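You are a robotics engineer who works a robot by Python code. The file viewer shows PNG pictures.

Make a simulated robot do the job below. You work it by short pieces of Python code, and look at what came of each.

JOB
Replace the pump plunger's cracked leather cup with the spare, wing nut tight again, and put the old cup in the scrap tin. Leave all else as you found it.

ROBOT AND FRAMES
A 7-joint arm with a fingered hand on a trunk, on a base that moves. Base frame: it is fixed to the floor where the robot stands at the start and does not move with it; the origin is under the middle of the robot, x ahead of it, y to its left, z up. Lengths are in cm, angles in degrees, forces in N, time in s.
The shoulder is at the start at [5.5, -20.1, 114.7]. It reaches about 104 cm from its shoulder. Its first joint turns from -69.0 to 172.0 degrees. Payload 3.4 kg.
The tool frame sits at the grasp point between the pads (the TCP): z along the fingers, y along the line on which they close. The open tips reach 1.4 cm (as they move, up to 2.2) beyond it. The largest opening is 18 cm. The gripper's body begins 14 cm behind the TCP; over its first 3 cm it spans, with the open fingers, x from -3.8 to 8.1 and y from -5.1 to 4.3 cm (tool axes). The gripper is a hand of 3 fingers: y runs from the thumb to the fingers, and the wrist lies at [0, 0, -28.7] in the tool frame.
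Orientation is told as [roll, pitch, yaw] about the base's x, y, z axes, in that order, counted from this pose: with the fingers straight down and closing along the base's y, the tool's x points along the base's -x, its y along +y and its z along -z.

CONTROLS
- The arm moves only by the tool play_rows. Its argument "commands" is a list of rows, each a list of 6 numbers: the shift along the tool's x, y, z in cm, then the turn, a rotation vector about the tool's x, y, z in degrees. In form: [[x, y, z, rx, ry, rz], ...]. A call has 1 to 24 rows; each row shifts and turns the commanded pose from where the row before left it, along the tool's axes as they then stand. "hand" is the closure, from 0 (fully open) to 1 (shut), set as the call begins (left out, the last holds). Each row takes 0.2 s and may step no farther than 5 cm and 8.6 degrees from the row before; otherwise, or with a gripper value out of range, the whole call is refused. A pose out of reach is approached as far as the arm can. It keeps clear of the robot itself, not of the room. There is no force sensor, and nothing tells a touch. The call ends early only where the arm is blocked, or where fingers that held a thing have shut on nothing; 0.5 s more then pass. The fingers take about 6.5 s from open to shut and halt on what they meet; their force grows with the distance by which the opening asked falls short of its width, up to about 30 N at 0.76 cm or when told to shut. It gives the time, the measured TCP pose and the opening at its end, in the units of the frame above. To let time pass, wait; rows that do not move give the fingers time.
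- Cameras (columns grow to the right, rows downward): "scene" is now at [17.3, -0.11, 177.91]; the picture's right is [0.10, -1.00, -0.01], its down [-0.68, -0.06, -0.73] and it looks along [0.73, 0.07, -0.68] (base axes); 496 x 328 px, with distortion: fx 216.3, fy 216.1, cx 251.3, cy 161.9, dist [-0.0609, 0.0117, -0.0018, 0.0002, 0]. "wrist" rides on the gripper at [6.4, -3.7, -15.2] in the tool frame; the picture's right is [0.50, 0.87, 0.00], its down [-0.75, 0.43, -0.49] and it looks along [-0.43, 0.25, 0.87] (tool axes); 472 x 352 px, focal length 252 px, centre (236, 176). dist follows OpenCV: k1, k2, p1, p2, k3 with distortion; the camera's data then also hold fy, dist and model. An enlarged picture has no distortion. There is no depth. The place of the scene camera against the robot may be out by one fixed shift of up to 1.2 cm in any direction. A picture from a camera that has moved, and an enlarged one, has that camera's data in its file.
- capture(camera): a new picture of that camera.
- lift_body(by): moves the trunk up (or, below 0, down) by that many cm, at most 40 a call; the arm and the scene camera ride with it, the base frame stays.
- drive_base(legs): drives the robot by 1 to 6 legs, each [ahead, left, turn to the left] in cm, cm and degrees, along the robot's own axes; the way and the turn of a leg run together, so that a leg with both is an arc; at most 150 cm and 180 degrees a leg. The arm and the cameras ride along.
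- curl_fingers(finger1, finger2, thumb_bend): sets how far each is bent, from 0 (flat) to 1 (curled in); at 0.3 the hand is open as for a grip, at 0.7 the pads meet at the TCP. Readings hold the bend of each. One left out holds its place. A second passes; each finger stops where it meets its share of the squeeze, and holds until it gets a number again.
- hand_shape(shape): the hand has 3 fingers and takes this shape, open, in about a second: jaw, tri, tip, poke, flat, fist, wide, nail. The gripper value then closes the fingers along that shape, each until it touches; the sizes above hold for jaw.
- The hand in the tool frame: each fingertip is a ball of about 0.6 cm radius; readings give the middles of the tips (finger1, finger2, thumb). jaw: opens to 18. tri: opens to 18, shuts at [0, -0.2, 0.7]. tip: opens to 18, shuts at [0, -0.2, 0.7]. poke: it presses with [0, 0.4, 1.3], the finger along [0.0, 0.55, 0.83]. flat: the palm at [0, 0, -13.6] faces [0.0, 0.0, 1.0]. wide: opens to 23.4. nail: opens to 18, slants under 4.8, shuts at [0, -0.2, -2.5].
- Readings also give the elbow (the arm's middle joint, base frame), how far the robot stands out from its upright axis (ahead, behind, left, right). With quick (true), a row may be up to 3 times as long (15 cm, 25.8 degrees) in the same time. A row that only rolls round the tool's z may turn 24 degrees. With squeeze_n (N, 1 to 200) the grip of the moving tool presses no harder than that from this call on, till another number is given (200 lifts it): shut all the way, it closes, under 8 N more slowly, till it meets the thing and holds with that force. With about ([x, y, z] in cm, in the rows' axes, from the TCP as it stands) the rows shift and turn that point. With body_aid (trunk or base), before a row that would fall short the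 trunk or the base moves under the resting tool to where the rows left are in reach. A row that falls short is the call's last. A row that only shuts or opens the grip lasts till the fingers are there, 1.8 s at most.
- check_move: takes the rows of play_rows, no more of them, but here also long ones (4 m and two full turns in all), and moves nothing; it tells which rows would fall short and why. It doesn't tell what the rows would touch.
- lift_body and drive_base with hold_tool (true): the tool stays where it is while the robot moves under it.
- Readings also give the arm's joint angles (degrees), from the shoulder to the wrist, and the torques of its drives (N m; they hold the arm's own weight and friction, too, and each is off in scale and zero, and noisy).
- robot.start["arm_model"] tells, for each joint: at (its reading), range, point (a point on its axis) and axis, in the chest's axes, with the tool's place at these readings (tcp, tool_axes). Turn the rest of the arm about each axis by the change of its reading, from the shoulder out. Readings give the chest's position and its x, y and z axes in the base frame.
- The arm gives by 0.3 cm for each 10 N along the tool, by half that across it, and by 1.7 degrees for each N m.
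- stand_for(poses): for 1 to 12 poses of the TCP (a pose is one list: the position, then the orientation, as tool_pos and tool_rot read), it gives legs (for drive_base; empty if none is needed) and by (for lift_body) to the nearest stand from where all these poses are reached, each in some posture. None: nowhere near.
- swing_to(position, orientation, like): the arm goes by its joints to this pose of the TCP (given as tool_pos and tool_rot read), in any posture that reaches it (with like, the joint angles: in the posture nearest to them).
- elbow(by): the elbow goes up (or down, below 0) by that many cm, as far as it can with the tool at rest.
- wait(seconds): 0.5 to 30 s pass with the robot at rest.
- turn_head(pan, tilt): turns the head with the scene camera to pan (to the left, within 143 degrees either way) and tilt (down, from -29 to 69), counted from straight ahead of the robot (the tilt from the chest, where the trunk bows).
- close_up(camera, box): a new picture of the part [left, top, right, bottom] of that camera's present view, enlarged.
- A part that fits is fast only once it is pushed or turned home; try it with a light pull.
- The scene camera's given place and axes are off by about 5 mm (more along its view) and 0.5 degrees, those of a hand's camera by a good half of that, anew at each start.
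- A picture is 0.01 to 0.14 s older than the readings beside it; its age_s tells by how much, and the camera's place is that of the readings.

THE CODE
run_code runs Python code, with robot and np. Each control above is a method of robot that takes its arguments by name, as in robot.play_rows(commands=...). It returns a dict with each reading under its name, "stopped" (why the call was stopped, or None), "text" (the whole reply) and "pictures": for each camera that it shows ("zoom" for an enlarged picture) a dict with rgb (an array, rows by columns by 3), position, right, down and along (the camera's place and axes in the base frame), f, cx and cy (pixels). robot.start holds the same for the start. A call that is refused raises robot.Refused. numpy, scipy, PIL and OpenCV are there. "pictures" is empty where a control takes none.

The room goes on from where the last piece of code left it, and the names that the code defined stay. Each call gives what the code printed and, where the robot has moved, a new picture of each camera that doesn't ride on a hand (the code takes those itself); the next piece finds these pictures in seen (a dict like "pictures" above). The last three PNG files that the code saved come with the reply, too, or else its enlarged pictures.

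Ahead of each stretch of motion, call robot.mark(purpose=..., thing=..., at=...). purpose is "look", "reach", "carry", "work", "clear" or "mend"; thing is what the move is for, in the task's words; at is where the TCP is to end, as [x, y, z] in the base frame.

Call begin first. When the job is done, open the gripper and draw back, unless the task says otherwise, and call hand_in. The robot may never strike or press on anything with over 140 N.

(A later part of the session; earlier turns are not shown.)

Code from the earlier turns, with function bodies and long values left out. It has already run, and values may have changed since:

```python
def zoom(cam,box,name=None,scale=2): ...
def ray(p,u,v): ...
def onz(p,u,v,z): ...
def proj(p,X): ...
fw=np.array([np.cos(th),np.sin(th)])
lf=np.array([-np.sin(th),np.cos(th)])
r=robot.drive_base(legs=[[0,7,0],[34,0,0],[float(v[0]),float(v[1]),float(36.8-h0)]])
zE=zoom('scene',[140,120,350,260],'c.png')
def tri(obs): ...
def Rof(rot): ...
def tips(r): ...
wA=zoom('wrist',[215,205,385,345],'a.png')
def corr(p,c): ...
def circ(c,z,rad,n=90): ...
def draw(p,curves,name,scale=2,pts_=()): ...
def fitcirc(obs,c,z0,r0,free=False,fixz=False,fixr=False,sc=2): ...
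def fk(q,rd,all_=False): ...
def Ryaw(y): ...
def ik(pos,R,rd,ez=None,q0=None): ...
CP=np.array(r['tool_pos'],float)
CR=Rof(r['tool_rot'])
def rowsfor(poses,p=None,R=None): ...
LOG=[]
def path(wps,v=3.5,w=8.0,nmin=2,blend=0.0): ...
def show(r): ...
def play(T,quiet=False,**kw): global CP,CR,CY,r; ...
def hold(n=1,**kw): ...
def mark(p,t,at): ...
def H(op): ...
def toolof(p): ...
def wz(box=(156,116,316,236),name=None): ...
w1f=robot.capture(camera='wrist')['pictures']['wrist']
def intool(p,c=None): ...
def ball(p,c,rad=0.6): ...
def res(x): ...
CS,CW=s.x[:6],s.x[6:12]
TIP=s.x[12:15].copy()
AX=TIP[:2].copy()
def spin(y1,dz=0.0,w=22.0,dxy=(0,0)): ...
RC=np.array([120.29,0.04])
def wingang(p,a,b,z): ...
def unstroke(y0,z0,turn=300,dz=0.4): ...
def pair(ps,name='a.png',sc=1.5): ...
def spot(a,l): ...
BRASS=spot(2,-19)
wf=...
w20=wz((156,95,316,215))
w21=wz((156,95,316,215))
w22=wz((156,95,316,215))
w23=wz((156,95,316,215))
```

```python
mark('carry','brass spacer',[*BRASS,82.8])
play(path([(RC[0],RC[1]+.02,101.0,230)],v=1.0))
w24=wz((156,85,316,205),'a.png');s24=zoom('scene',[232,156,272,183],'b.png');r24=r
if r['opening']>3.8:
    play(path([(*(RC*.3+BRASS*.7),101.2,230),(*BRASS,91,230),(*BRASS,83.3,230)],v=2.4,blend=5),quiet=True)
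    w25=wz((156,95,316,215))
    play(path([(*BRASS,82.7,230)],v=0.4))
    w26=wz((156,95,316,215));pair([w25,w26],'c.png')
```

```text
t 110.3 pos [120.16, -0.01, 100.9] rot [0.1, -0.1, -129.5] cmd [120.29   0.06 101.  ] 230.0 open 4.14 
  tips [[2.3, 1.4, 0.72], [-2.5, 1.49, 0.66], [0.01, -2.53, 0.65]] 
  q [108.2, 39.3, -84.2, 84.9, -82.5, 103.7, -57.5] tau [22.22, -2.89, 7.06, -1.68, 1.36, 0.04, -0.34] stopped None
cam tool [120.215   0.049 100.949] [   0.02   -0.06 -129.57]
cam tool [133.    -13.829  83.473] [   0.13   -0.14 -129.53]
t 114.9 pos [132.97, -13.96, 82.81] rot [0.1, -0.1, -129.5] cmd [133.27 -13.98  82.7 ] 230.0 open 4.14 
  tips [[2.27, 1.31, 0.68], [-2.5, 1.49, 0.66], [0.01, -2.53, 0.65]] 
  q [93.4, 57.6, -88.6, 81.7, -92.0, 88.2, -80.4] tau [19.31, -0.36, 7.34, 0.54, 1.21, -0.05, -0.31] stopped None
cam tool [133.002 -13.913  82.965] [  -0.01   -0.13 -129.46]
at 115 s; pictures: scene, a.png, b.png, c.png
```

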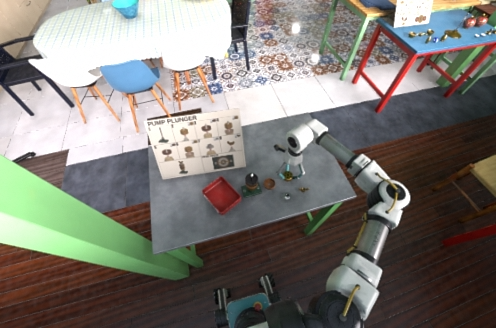

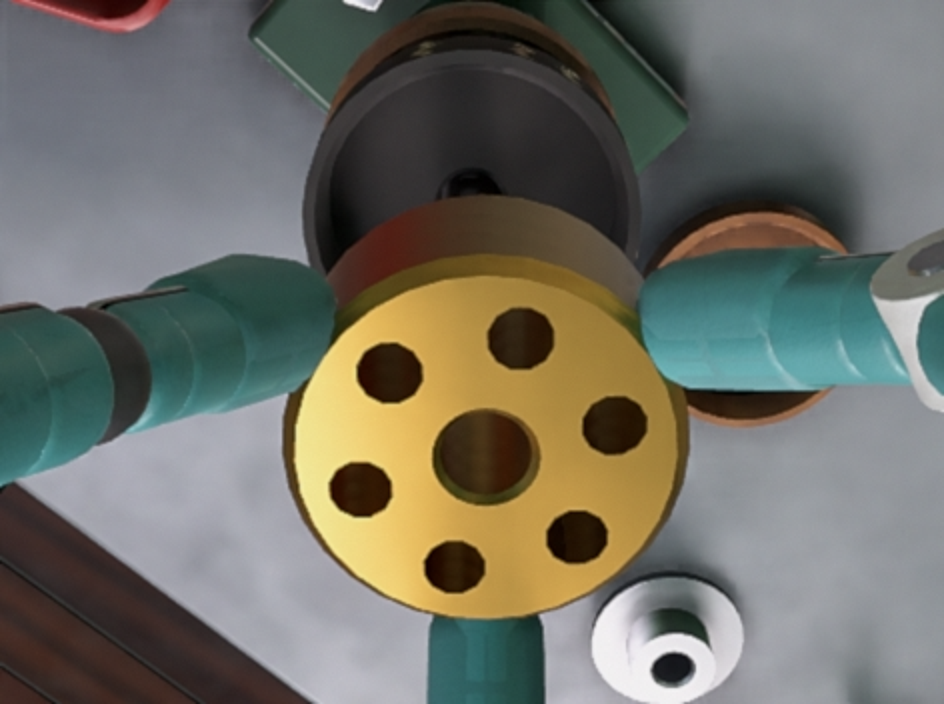

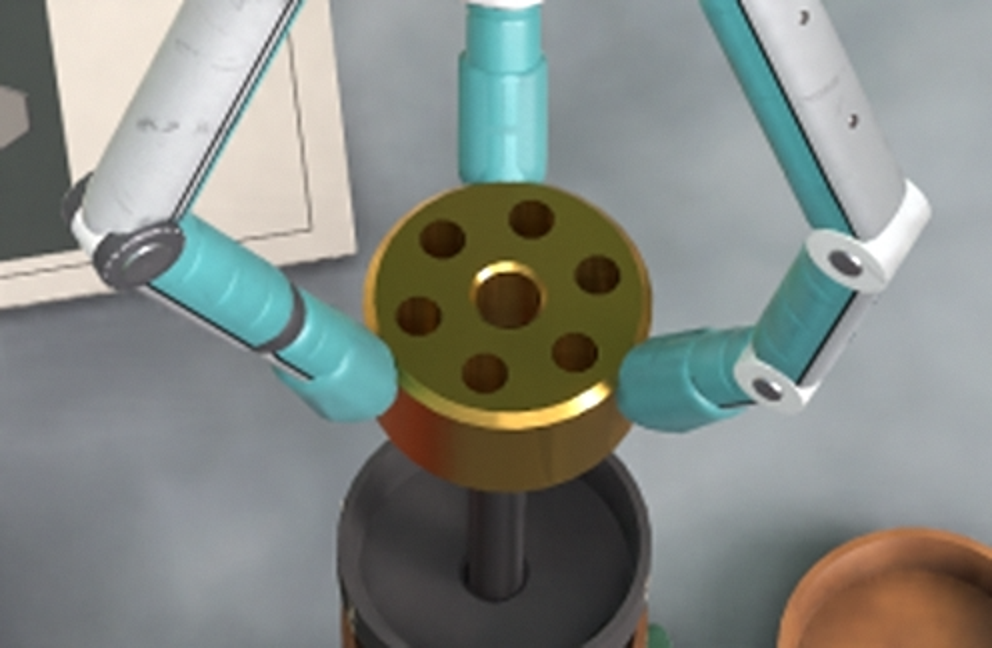

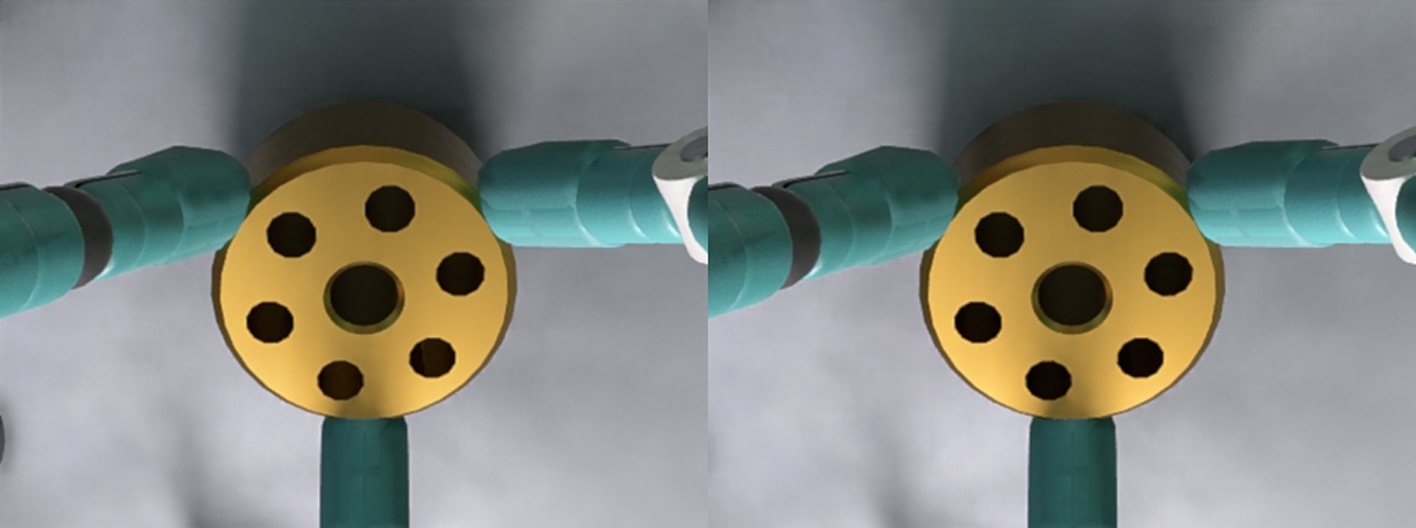

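```python
print(LOG[-2][2]['joint torques'])
mark('carry','brass spacer',[*BRASS,82.65])
play([(*BRASS,82.48,230)])
w26=wz((156,95,316,215))
mark('clear','brass spacer',[*BRASS,88])
hold(1,hand=H(7.8),quiet=True)
w27=wz((156,95,316,215));pair([w26,w27],'a.png');show(r)
mark('reach','cracked leather cup',[*RC,92.4])
play(path([(*BRASS,92,230),(*(RC*.4+BRASS*.6),101.0,230),(*RC,101.0,230),(*RC,93.8,230)],v=3.2,blend=4.5))
w28=wz((156,95,316,215),'b.png')
s28=zoom('scene',[232,164,272,191],'c.png')
```

```text
[19.41, -0.62, 7.38, 0.65, 1.24, -0.08, -0.28]
t 115.4 pos [133.08, -13.95, 82.77] rot [0.2, -0.1, -129.5] cmd [133.27 -13.98  82.48] 230.0 open 4.23 
  tips [[2.27, 1.31, 0.68], [-2.5, 1.49, 0.66], [0.01, -2.53, 0.65]] 
  q [93.2, 57.5, -88.6, 81.5, -92.1, 88.1, -80.4] tau [17.5, -1.64, 6.08, 0.04, 1.01, -0.22, -0.32] stopped None
cam tool [133.042 -13.915  82.876] [   0.04   -0.11 -129.55]
cam tool [133.056 -13.899  82.805] [   0.11   -0.16 -129.5 ]
t 116.8 pos [133.0, -13.9, 82.69] rot [0.1, -0.1, -129.5] cmd [133.27 -13.98  82.48] 230.0 open 7.7 
  tips [[3.83, 2.34, 0.75], [-3.92, 2.21, 0.68], [0.06, -4.48, 0.76]] 
  q [93.1, 57.4, -88.7, 81.4, -92.1, 88.0, -80.5] tau [18.6, -0.52, 6.43, 0.34, 1.05, -0.01, -0.31] stopped None
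t 120.2 pos [120.0, -0.08, 93.74] rot [0.2, -0.1, -129.5] cmd [120.29   0.04  93.8 ] 230.0 open 7.71 
  tips [[3.83, 2.34, 0.75], [-3.92, 2.21, 0.68], [0.06, -4.48, 0.76]] 
  q [101.9, 41.0, -85.7, 88.5, -86.6, 98.0, -56.5] tau [20.09, -1.62, 6.39, -0.33, 0.91, -0.07, -0.31] stopped None
cam tool [120.153  -0.09   93.835] [   0.09   -0.07 -129.45]
at 120 s; pictures: scene, a.png, b.png, c.png
```

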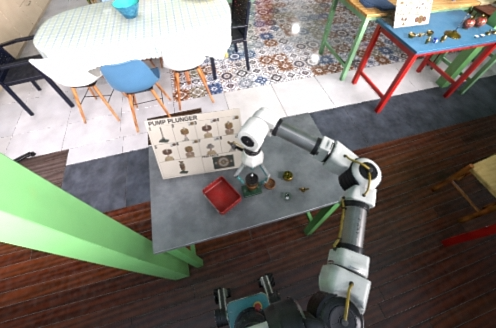

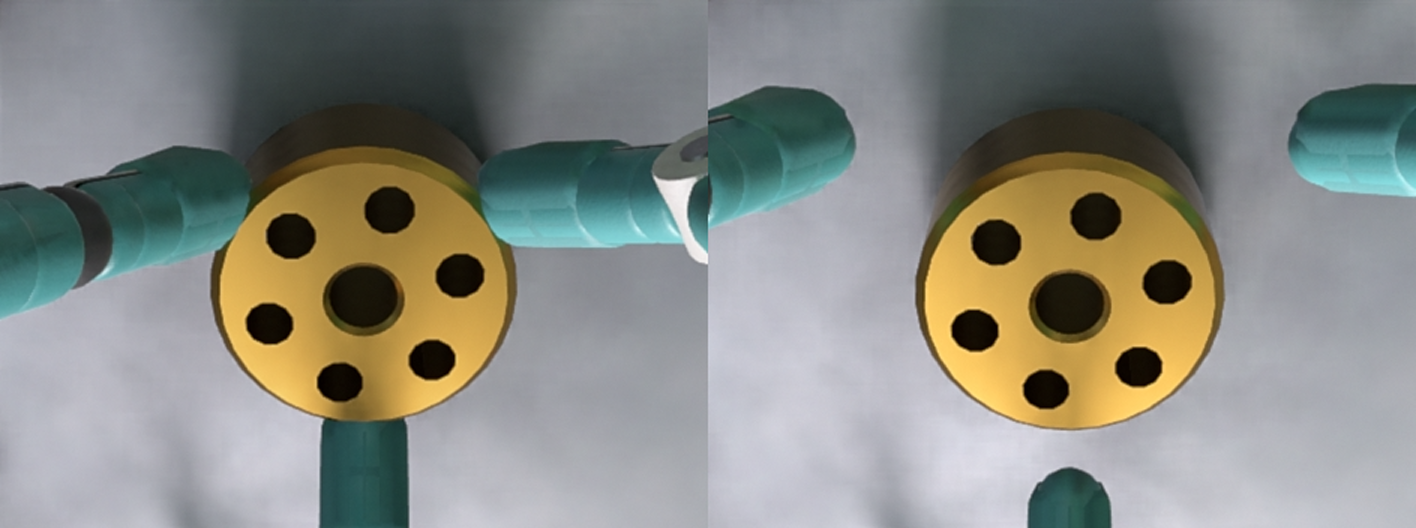

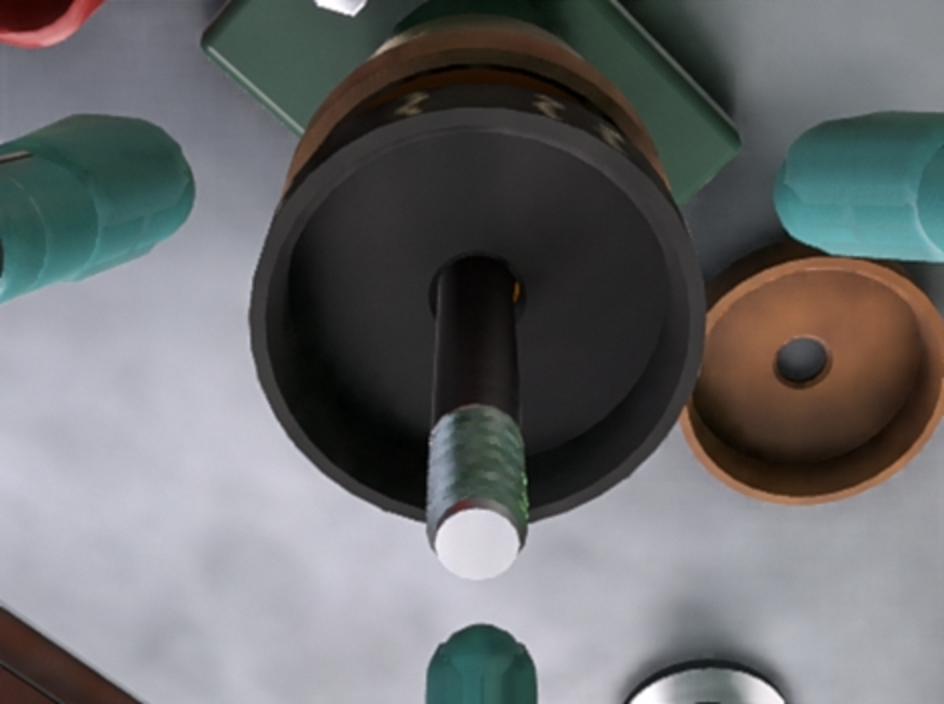

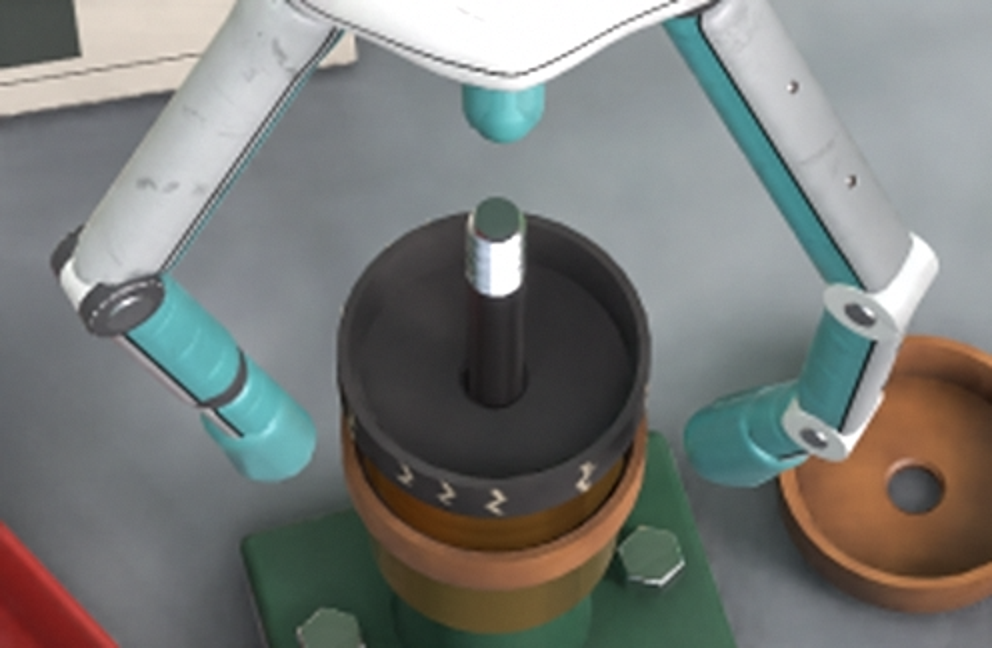

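```python
st=zoom('scene',[192,172,254,218],'a.png')
def onplane(p,u,v,n,d):
    o,dd=ray(p,u,v);return o+dd*(d-o@n)/(dd@n)
er=np.array([np.cos(np.radians(30)),np.sin(np.radians(30)),0]);en=np.array([0.5,-0.866,0])
for nm,p,uvs in (('open7',w1f,[(675,237),(813,305)]),('open1.6',wf,[(592,272),(718,324)])):
    for (u,v),d in zip(uvs,(0.8,0.95)):
        X=onplane(intool(p),u/2,v/2,en,d);print(nm,'r',(X@er).round(2),'z',X[2].round(2))
A=corr(wA,CW);E=corr(zE,CS)
for a,b in (((578,247),(479,346)),((886,268),(392,424)),((770,503),(304,322))): print(tri([(A,a[0]/2,a[1]/2),(E,b[0]/2,b[1]/2)]))
T=intool(w28);t,R=toolof(w28)
print(fitcirc([(T,[(478,108),(249,325),(706,325),(315,167),(640,167),(340,484),(615,484)])],np.zeros(2),1.6,2.8,free=True,fixr=True))
```

```text
open7 r 6.17 z -2.85
open7 r 6.68 z -7.85
open1.6 r 4.03 z -2.43
open1.6 r 5.41 z -7.24
(array([113.82,   2.88,  84.13]), [0.2, 0.2])
(array([103.65,   7.73,  84.47]), [0.21, 0.21])
(array([110.11,  20.75,  84.  ]), [0.03, 0.03])
{'z': 1.49, 'r': 2.8, 'c': array([ 0.028, -0.075]), 'err': 1.0}
at 120 s; pictures: a.png
```

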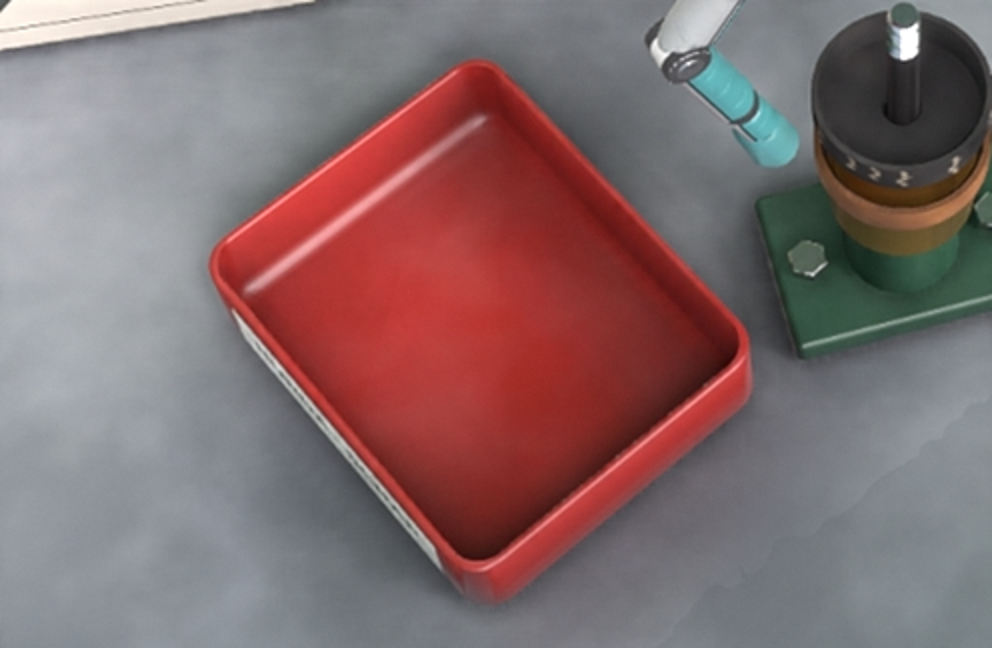

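```python
S_=corr(st,CS)
rim=[onz(S_,u/2,v/2,84.1) for u,v in ((340,148),(620,192),(625,465),(330,420))]
print(np.round(rim,2));TINC=np.mean(rim,0)[:2];print(TINC,np.linalg.norm(rim[0]-rim[2]),np.linalg.norm(rim[1]-rim[3]))
print('tip by scene',onz(S_,903/2,14/2,97.07))
print('card',[((onz(E,u/2,v/2,80.1)[:2]-AX)@np.stack([fw,lf],1)).round(1) for u,v in ((123,268),(501,212))])
mark('reach','cracked leather cup',[*RC,92.3])
play(path([(RC[0],RC[1]+.05,92.2,230)],v=0.9),hand=H(6.8),quiet=True)
hold(1,hand=1.0,squeeze_n=9)
w29=wz((156,95,316,215))
mark('carry','cracked leather cup',[*TINC,82.1])
play(path([(RC[0],RC[1]+.05,95.0,230)],v=0.8))
w30=wz((156,95,316,215));pair([w29,w30],'a.png')
```

```text
[[115.29  18.66  84.1 ]
 [117.19   9.13  84.1 ]
 [108.44   5.1   84.1 ]
 [106.42  14.57  84.1 ]]
[111.83347051  11.864479  ] 15.189404231780669 12.062278272908191
tip by scene [120.23662784   0.14546066  97.07      ]
card [array([18.1, 41.2]), array([13.7, -0.8])]
t 122.7 pos [120.03, 0.04, 92.13] rot [0.2, -0.1, -129.5] cmd [120.29   0.09  92.2 ] 230.0 open 5.26 
  tips [[2.71, 1.57, 0.7], [-2.89, 1.62, 0.66], [-0.01, -3.23, 0.65]] 
  q [100.6, 40.9, -86.1, 88.6, -87.5, 96.7, -56.5] tau [20.36, -2.27, 6.59, -0.78, 0.96, -0.08, -0.32] stopped None
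cam tool [120.067   0.082  92.277] [   0.07   -0.2  -129.61]
t 124.3 pos [120.03, 0.04, 95.06] rot [0.1, -0.1, -129.5] cmd [120.29   0.09  95.  ] 230.0 open 5.27 
  tips [[2.71, 1.57, 0.7], [-2.89, 1.62, 0.66], [-0.01, -3.23, 0.65]] 
  q [102.7, 40.4, -84.9, 87.7, -86.1, 99.2, -56.7] tau [21.1, -2.57, 6.84, -1.04, 0.94, -0.15, -0.3] stopped None
cam tool [120.073   0.125  95.171] [  -0.01   -0.18 -129.46]
at 124 s; pictures: scene, a.png
```

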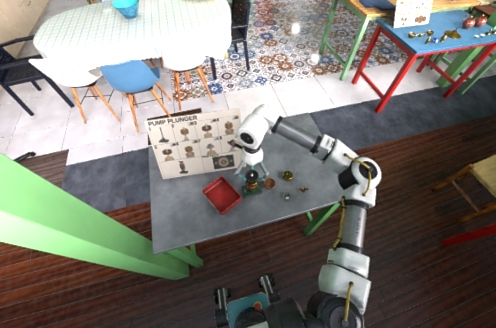

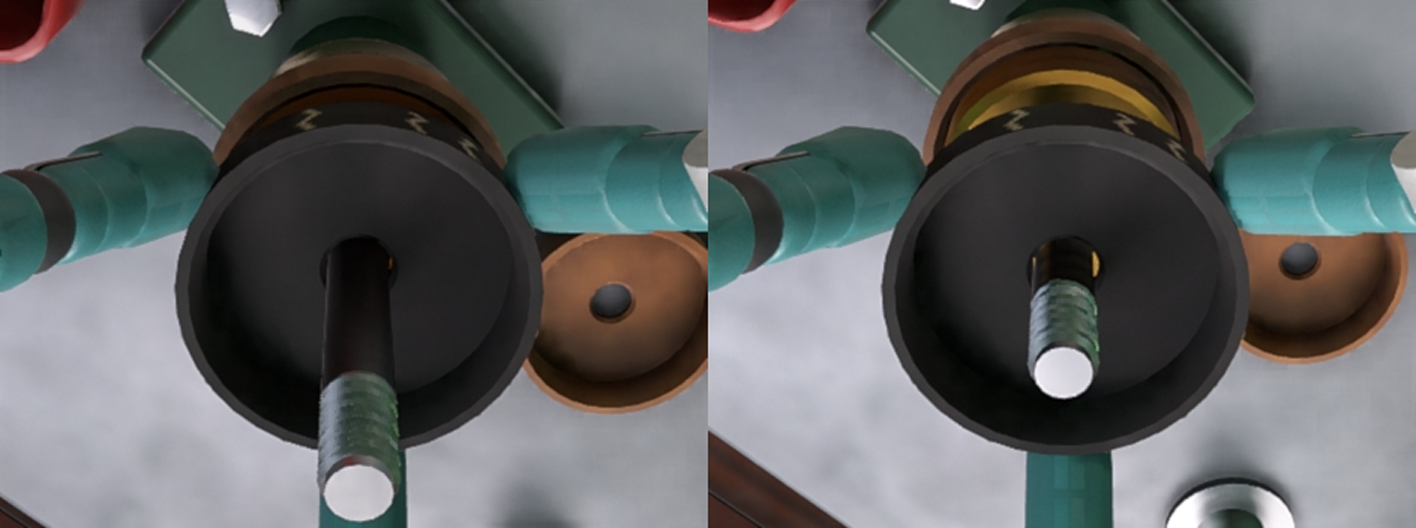

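```python
TIN=np.array([110.9,12.42])
mark('carry','cracked leather cup',[*TIN,82.2])
play(path([(RC[0],RC[1]+.05,99.7,230)],v=1.2))
w31=wz((156,95,316,215),'a.png');s31=zoom('scene',[232,158,272,185]);r31=r
if r['opening']>4.8:
    play(path([(*(RC*.2+TIN*.8),100.0,195),(*TIN,92,183),(*TIN,83.8,183)],v=2.6,blend=4))
    s32=zoom('scene',[186,166,258,218],'b.png')
    w32=robot.capture(camera='wrist')['pictures']['wrist'];draw(corr(w32,CW),[],'c.png',pts_=rim)
```

```text
t 125.8 pos [120.06, 0.12, 99.78] rot [0.1, -0.1, -129.5] cmd [120.29   0.09  99.7 ] 230.0 open 5.27 
  tips [[2.71, 1.57, 0.7], [-2.89, 1.62, 0.66], [-0.01, -3.23, 0.65]] 
  q [106.1, 39.4, -83.2, 85.6, -83.9, 103.4, -57.1] tau [20.91, -2.75, 6.2, -1.36, 1.1, 0.03, -0.32] stopped None
cam tool [120.135   0.107  99.825] [  -0.02   -0.13 -129.49]
t 129.0 pos [110.53, 12.31, 83.86] rot [0.1, -0.1, -176.6] cmd [110.9   12.42  83.8 ] 183.0 open 5.3 
  tips [[2.71, 1.57, 0.7], [-2.89, 1.62, 0.66], [-0.01, -3.23, 0.65]] 
  q [96.4, 22.1, -92.2, 82.2, -90.2, 87.7, 2.8] tau [21.77, -1.16, 6.38, 0.23, 0.96, -0.07, -0.31] stopped None
at 129 s; pictures: scene, a.png, b.png, c.png
```

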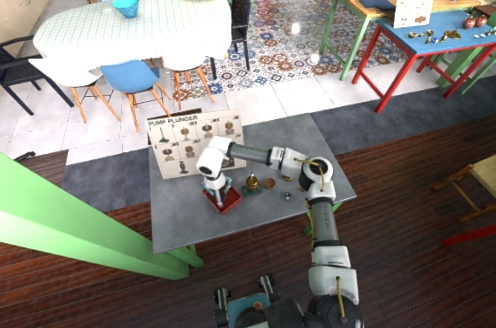

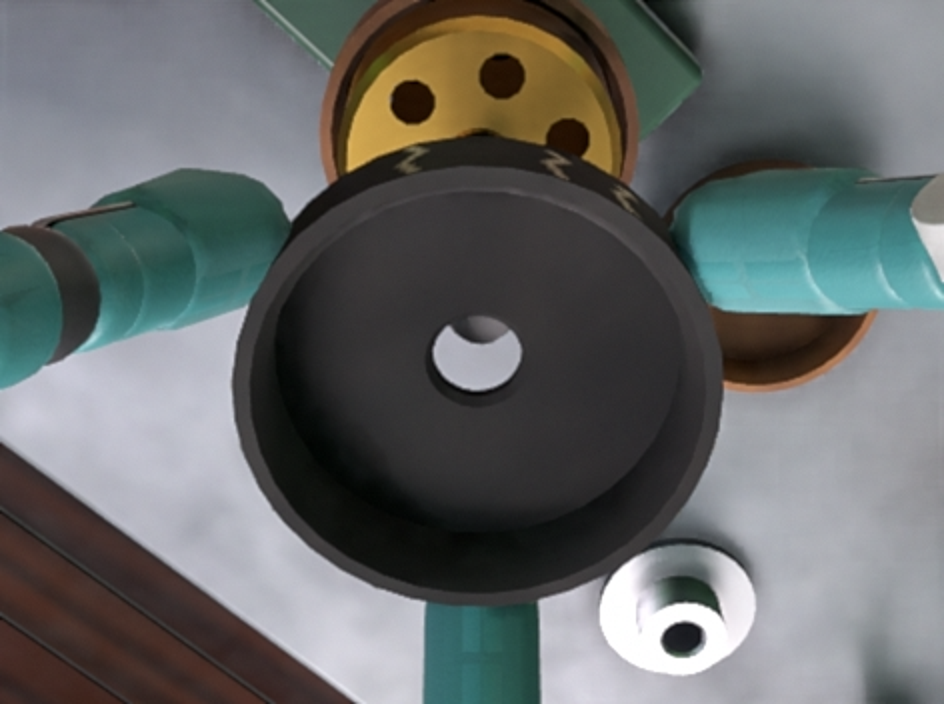

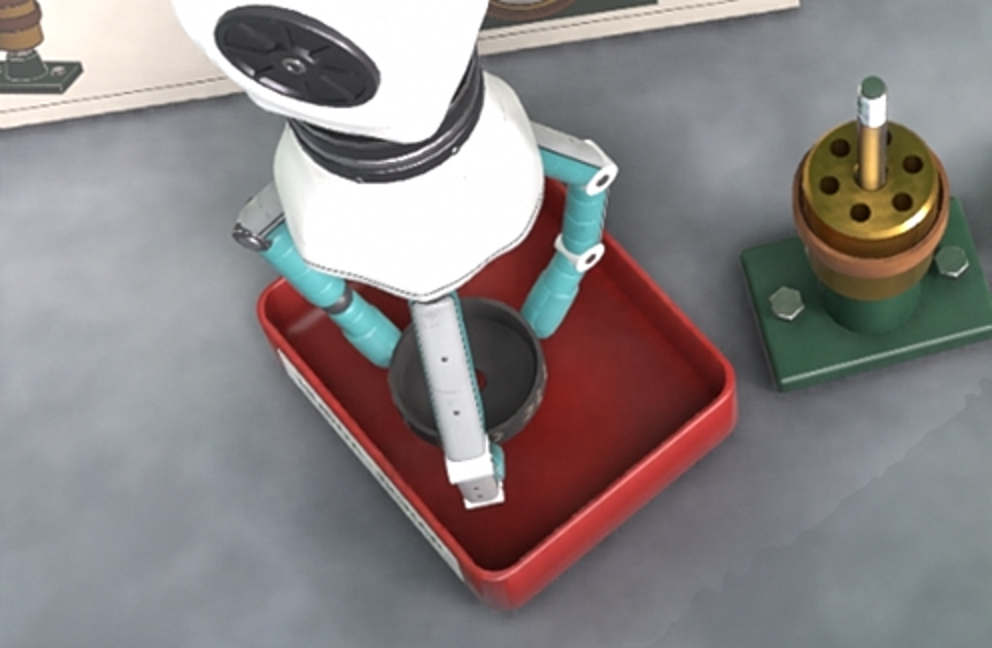

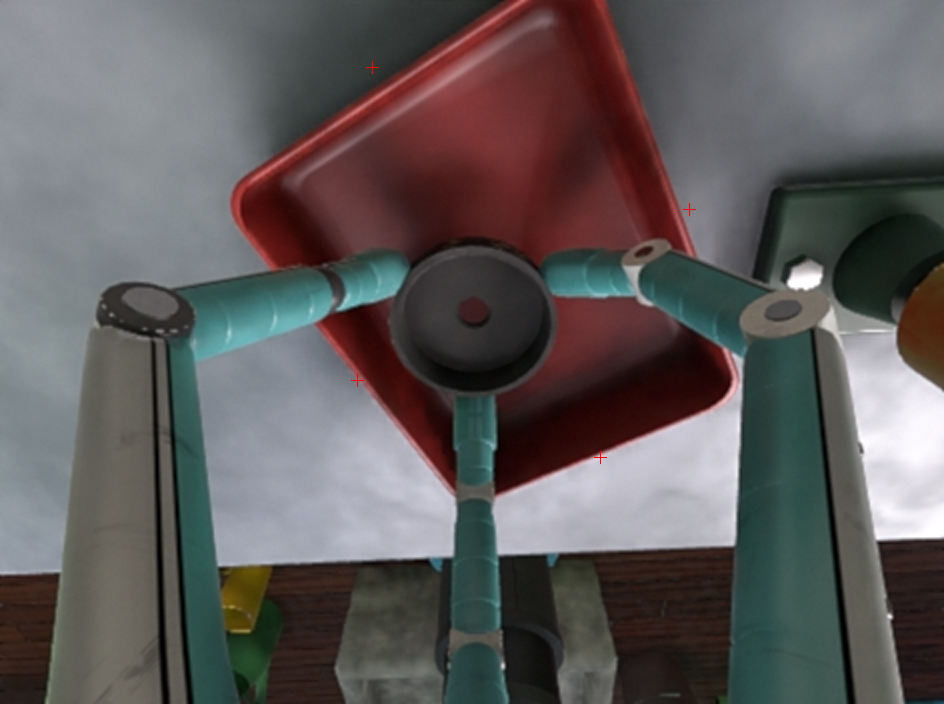

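```python
TIN=np.array([111.15,12.4])
mark('carry','cracked leather cup',[*TIN,82.0])
play(path([(*TIN,81.85,183)],v=0.8))
mark('clear','cracked leather cup',[*TIN,88])
hold(1,hand=H(6.4))
w33=wz((136,80,336,230),'a.png')
play([(*TIN,82.6,183),(*TIN,84.2,183),(*TIN,86,183)],quiet=True)
SP=np.array([126.23,-6.86])
mark('reach','spare cup',[*SP,81.7])
play(path([(*TIN,94,183),(*(TIN*.6+SP*.4),101,175),(*SP,101,160),(*SP,84.5,160)],v=3.2,blend=4.5),hand=H(7.4))
w34=wz((156,85,316,205),'b.png')
s34=zoom('scene',[196,150,316,230],'c.png')
```

```text
t 130.5 pos [110.95, 12.36, 81.93] rot [0.0, -0.1, -176.6] cmd [111.15  12.4   81.85] 183.0 open 5.35 
  tips [[2.71, 1.57, 0.7], [-2.89, 1.62, 0.66], [-0.01, -3.23, 0.65]] 
  q [94.9, 22.0, -92.9, 81.3, -91.3, 86.2, 2.1] tau [20.85, -1.77, 5.61, -0.49, 0.5, -0.02, -0.33] stopped None
t 132.1 pos [110.85, 12.37, 81.71] rot [0.1, -0.1, -176.6] cmd [111.15  12.4   81.85] 183.0 open 6.34 
  tips [[3.12, 1.8, 0.66], [-3.47, 1.96, 0.69], [-0.02, -3.73, 0.65]] 
  q [94.9, 21.9, -92.9, 81.2, -91.4, 86.2, 2.1] tau [22.26, -1.21, 6.44, 0.41, 0.92, -0.04, -0.28] stopped None
cam tool [110.749  12.402  81.886] [   0.03   -0.12 -176.59]
t 137.2 pos [126.02, -7.01, 84.35] rot [0.3, 0.0, 160.3] cmd [126.23  -6.86  84.5 ] 160.0 open 7.44 
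  tips [[3.71, 2.21, 0.67], [-3.67, 2.22, 0.57], [0.01, -4.28, 0.75]] 
  q [96.7, 50.8, -91.4, 88.4, -90.3, 88.8, 3.2] tau [18.76, -1.43, 6.43, 0.33, 0.89, -0.06, -0.28] stopped None
cam tool [126.002  -6.875  84.651] [  0.27  -0.11 160.42]
at 137 s; pictures: scene, a.png, b.png, c.png
```

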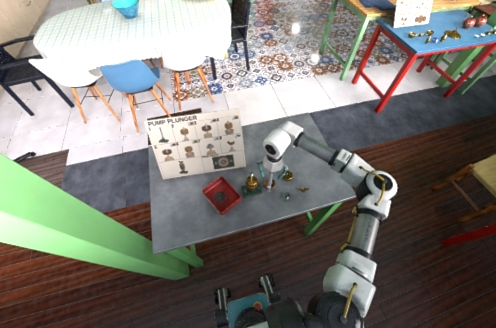

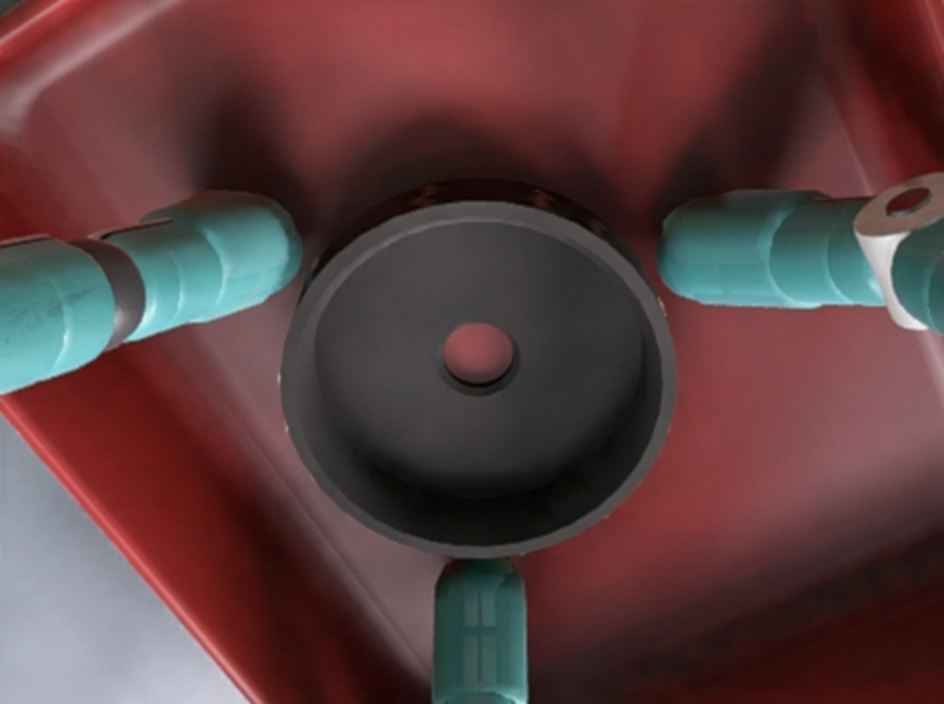

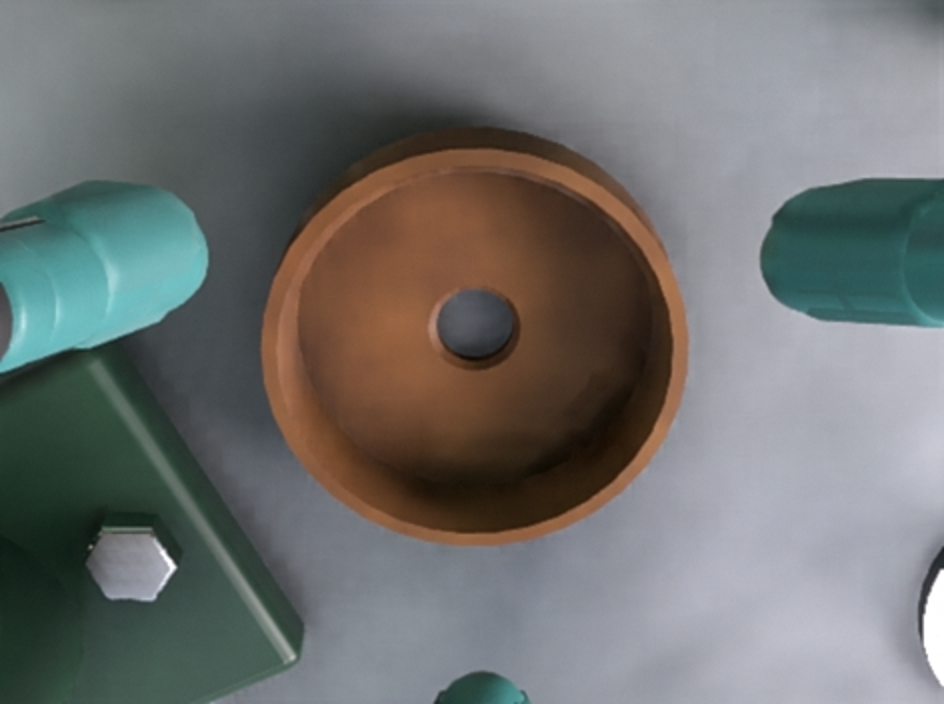

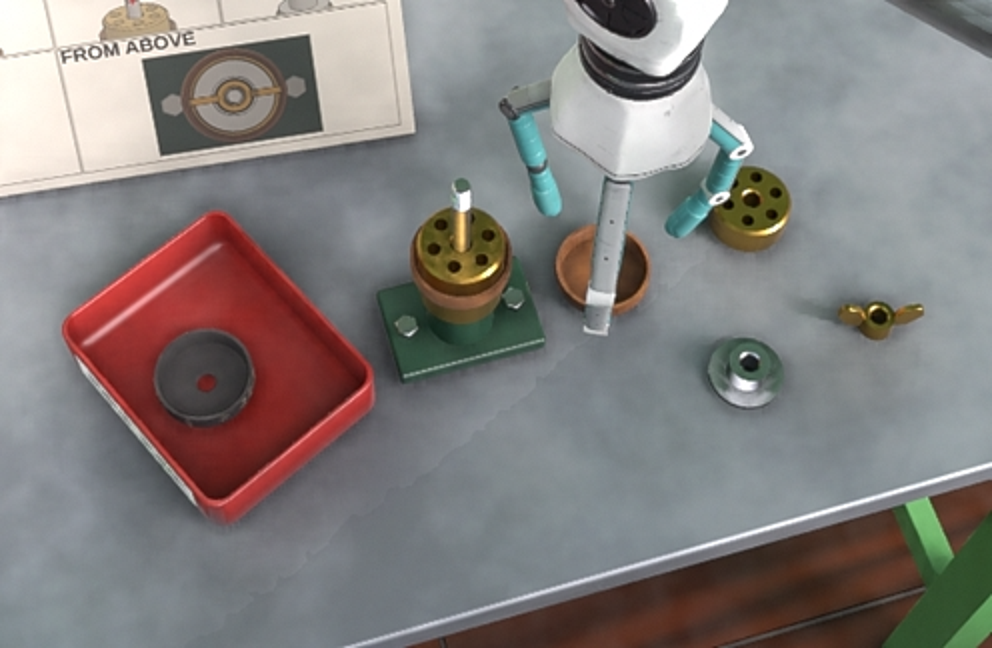

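```python
T=intool(w31);print('old in hand',fitcirc([(T,[(478,166),(233,390),(722,390),(478,605)])],np.zeros(2),0,2.8,free=True,fixr=True))
T=intool(w34);f=fitcirc([(T,[(475,148),(261,345),(689,345),(475,547),(330,198),(620,198)])],np.zeros(2),3,2.8,free=True,fixr=True);print(f)
t,R=toolof(w34);X=onz(corr(w34,CW),475/2,327/2,80.35);print(X,R.T@(X-t))
d=CR@np.r_[f['c'],0];print(d)
SP2=SP+d[:2];zg=CP[2]-f['z']+0.1
print(SP2,zg)
```

```text
old in hand {'z': 0.0, 'r': 2.8, 'c': array([-0.171,  0.034]), 'err': 0.0}
{'z': 2.75, 'r': 2.8, 'c': array([-0.1  , -0.035]), 'err': 0.6}
[125.77015376  -6.8541707   80.35      ] [-0.21694638  0.0376864   4.30154409]
[-0.08199856  0.06709126  0.        ]
[126.14800144  -6.79290874] 81.85
at 137 s; pictures: none, as the robot has not moved
```

```python
mark('reach','spare cup',[*SP2,81.8])
play(path([(*SP2,81.75,160)],v=1.0),hand=H(6.8),quiet=True)
hold(1,hand=1.0,squeeze_n=10)
w35=wz((156,95,316,215))
mark('carry','spare cup',[*RC,92.4])
if 4.9<r['opening']<5.7:
    play(path([(*SP2,99.9,160)],v=2.8)[:-2],quiet=True)
    play(path([(*SP2,100.2,166),(RC[0],RC[1]+.05,100.0,224),(RC[0],RC[1]+.05,99.3,230)],v=1.6,blend=1.5))
    w36=wz((156,95,316,215));pair([w35,w36],'a.png')
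    w37=wz((196,122,276,182),'b.png')
    s37=zoom('scene',[232,158,272,185],'c.png')
```

```text
t 139.7 pos [126.01, -6.85, 81.82] rot [0.2, 0.0, 160.3] cmd [126.15  -6.79  81.75] 160.0 open 5.19 
  tips [[2.92, 1.69, 0.71], [-2.77, 1.77, 0.68], [0.04, -3.06, 0.69]] 
  q [94.3, 50.5, -92.0, 88.1, -91.8, 86.3, 3.3] tau [19.18, -0.94, 6.47, 0.31, 1.02, -0.02, -0.31] stopped None
cam tool [125.872  -6.908  81.922] [  0.2   -0.08 160.4 ]
t 144.5 pos [120.18, -0.01, 99.35] rot [0.1, -0.3, -129.9] cmd [120.29   0.09  99.3 ] 230.0 open 5.18 
  tips [[2.92, 1.69, 0.71], [-2.77, 1.77, 0.68], [0.04, -3.06, 0.69]] 
  q [106.9, 39.6, -84.7, 85.7, -83.2, 102.5, -56.8] tau [20.15, -2.1, 6.45, -1.41, 0.98, -0.07, -0.31] stopped None
cam tool [120.052   0.019  99.408] [   0.13   -0.35 -130.  ]
cam tool [120.052   0.019  99.408] [   0.13   -0.35 -130.  ]
at 144 s; pictures: scene, a.png, b.png, c.png
```

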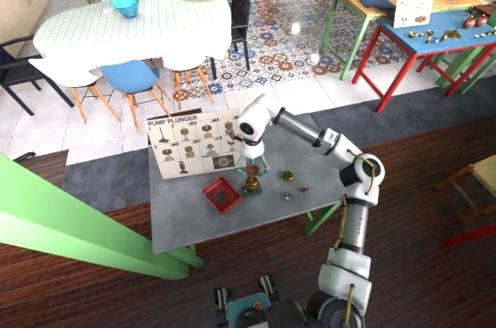

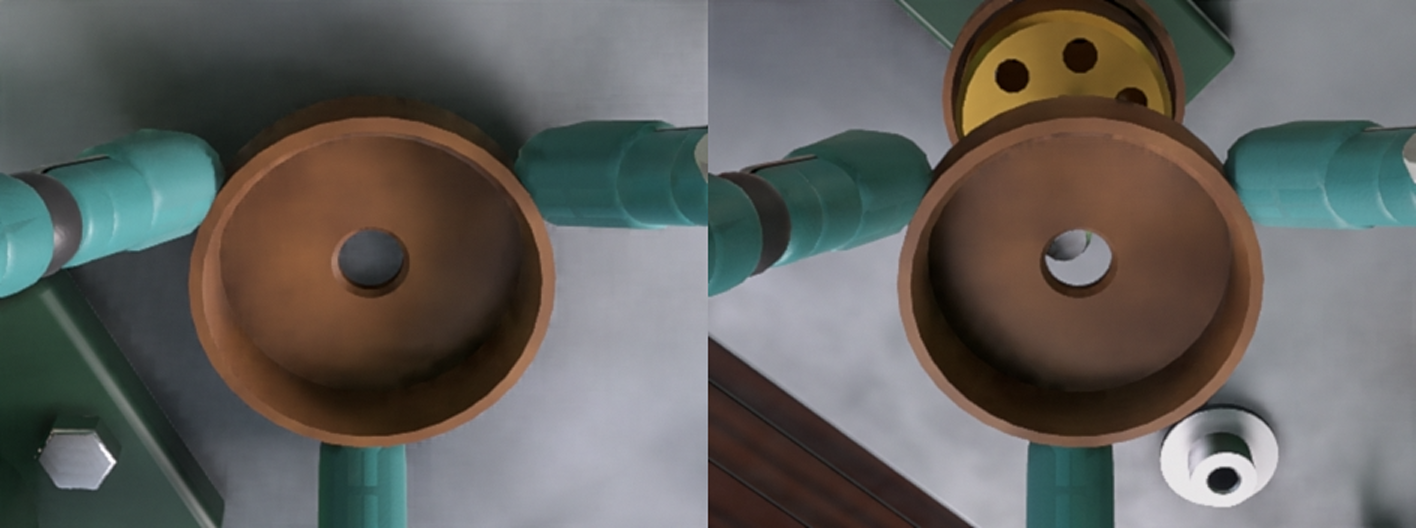

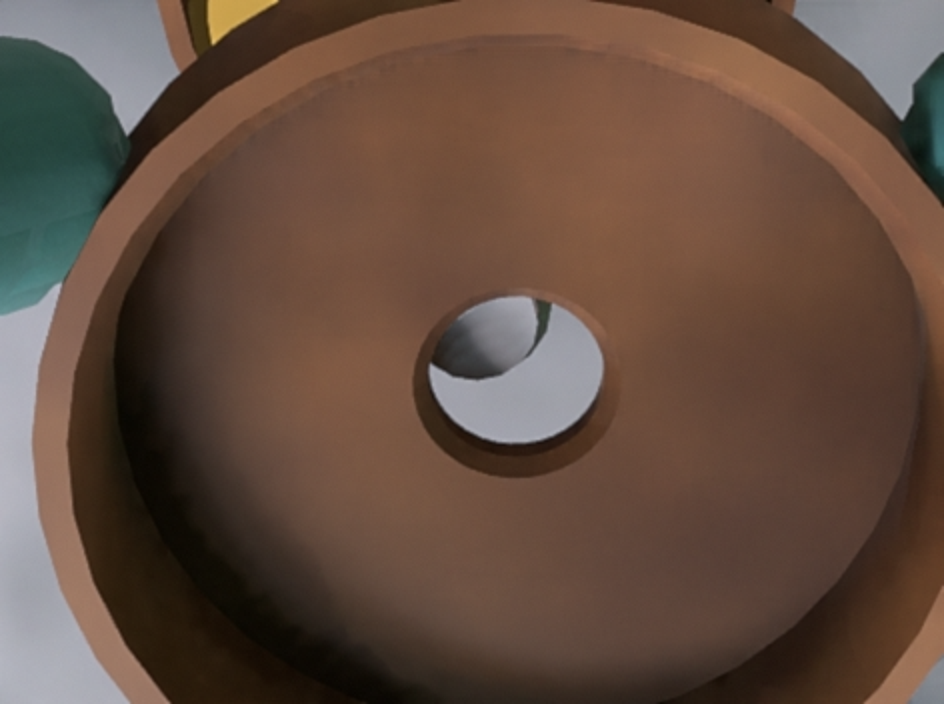

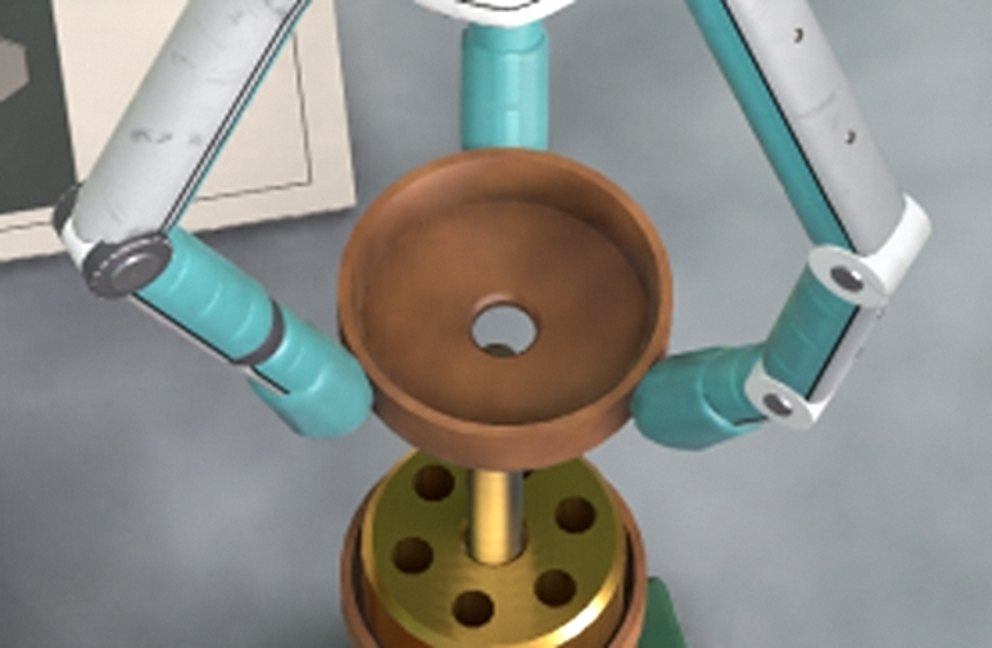

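```python
def tri2(w,a,s_,b):
    return tri([(corr(w,CW),a[0]/2,a[1]/2),(corr(s_,CS),b[0]/2,b[1]/2)])
h=tri2(w37,(517.5,383),s37,(505,326));tp_=tri2(w37,(474,322),s37,(496,365));print(h,tp_,tp_[0]-h[0])
T=intool(w36);f=fitcirc([(T,[(1080-708,117),(897-708,285),(1264-708,285),(1080-708,446)])],np.zeros(2),0,2.8,free=True,fixr=True,sc=1.5);print(f)
t,R=toolof(w37);T=intool(w37)
zt=t[2]-TIP[2];X=onz(T,474/2,322/2,zt);Y=onz(T,517.5/2,383/2,f['z']+1.2);print(X,Y,R@(X-Y))
```

```text
(array([120.24,   0.01,  98.43]), [0.04, 0.04]) (array([119.97,   0.06,  97.5 ]), [0.03, 0.03]) [-0.27  0.05 -0.93]
{'z': 0.08, 'r': 2.8, 'c': array([0.015, 0.18 ]), 'err': 0.4}
[-0.16856455 -0.02479532  2.34085424] [0.01168963 0.17709104 1.28      ] [-0.27291764 -0.01484529 -1.06017893]
at 144 s; pictures: none, as the robot has not moved
```

```python
mark('carry','spare cup',[RC[0]-.27,RC[1]+.07,92.4])
play([(CP[0]-.27,CP[1]+.02,99.1,230),(CP[0]-.27,CP[1]+.02,98.8,230)])
w38=wz((196,122,276,182),'b.png')
s38=zoom('scene',[234,160,270,184],'c.png')
```

```text
t 145.2 pos [119.69, 0.02, 98.73] rot [0.1, -0.3, -130.0] cmd [120.02   0.11  98.8 ] 230.0 open 5.18 
  tips [[2.92, 1.69, 0.71], [-2.77, 1.77, 0.68], [0.04, -3.06, 0.69]] 
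  q [106.5, 39.7, -84.8, 86.5, -83.3, 102.1, -56.1] tau [20.05, -1.95, 6.29, -0.74, 0.93, -0.1, -0.27] stopped None
cam tool [119.768  -0.046  98.871] [   0.07   -0.24 -130.08]
at 145 s; pictures: scene, b.png, c.png
```

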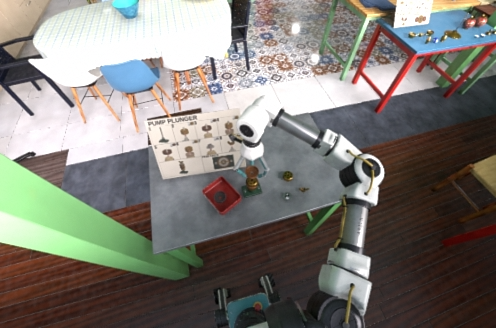

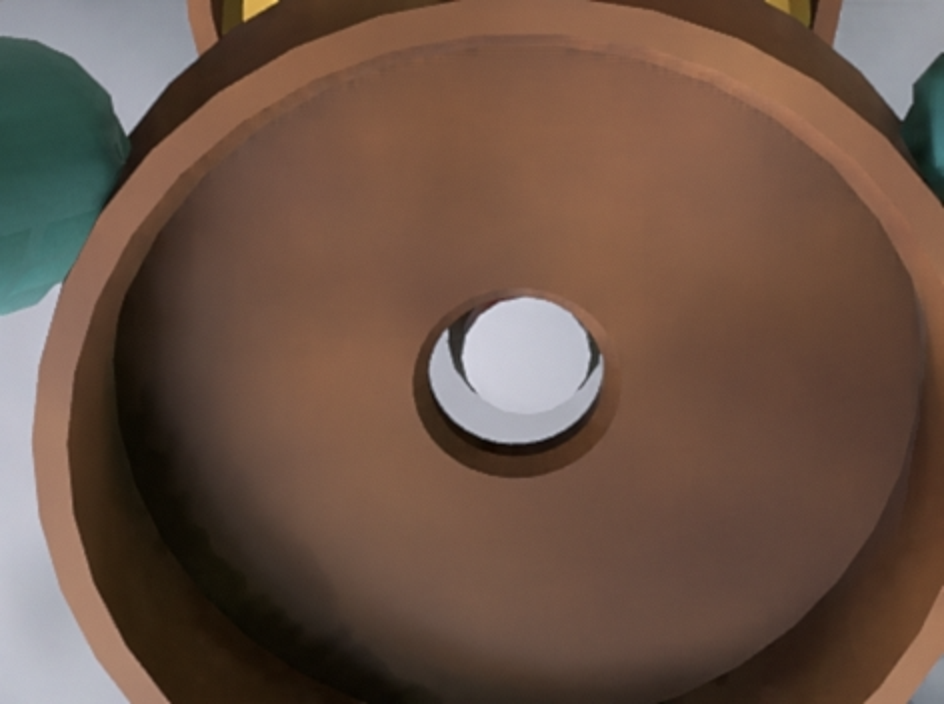

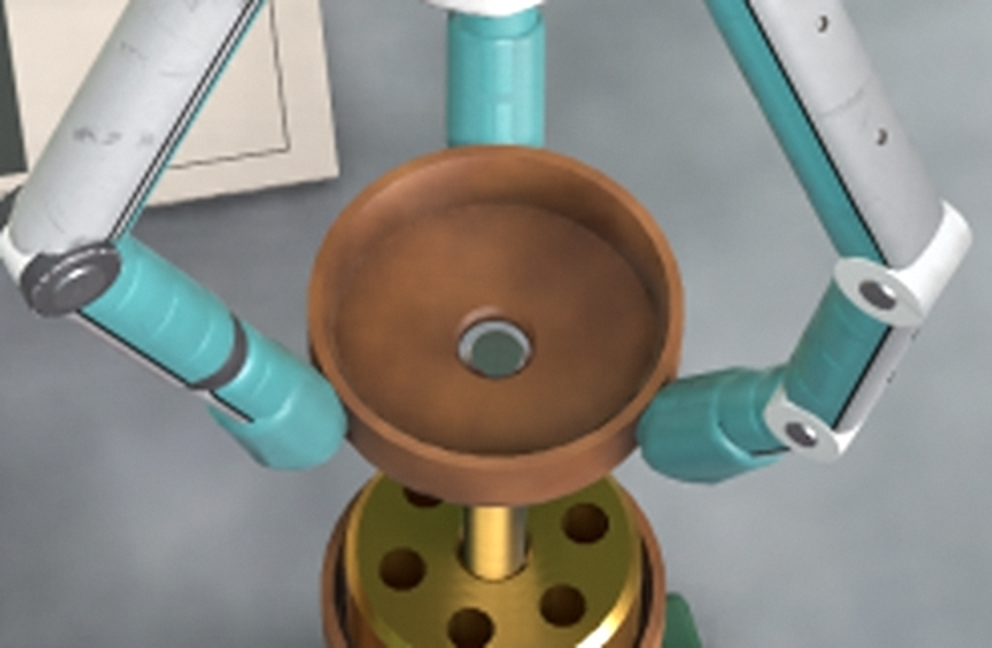

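```python
mark('carry','spare cup',[120.07,0.11,92.4])
play(path([(120.08,0.11,98.5,230),(120.08,0.11,97.0,230)],v=0.45))
w39=wz((156,95,316,215),'b.png')
```

```text
t 146.9 pos [119.8, 0.16, 96.99] rot [0.0, -0.1, -129.7] cmd [120.08   0.11  97.  ] 230.0 open 5.17 
  tips [[2.92, 1.69, 0.71], [-2.75, 1.6, 0.73], [0.04, -3.06, 0.69]] 
  q [104.9, 40.2, -85.2, 87.5, -84.5, 100.4, -56.2] tau [20.08, -2.0, 6.35, -0.63, 1.03, -0.02, -0.29] stopped None
cam tool [119.843  -0.024  97.063] [   0.21   -0.17 -129.67]
at 147 s; pictures: scene, b.png
```

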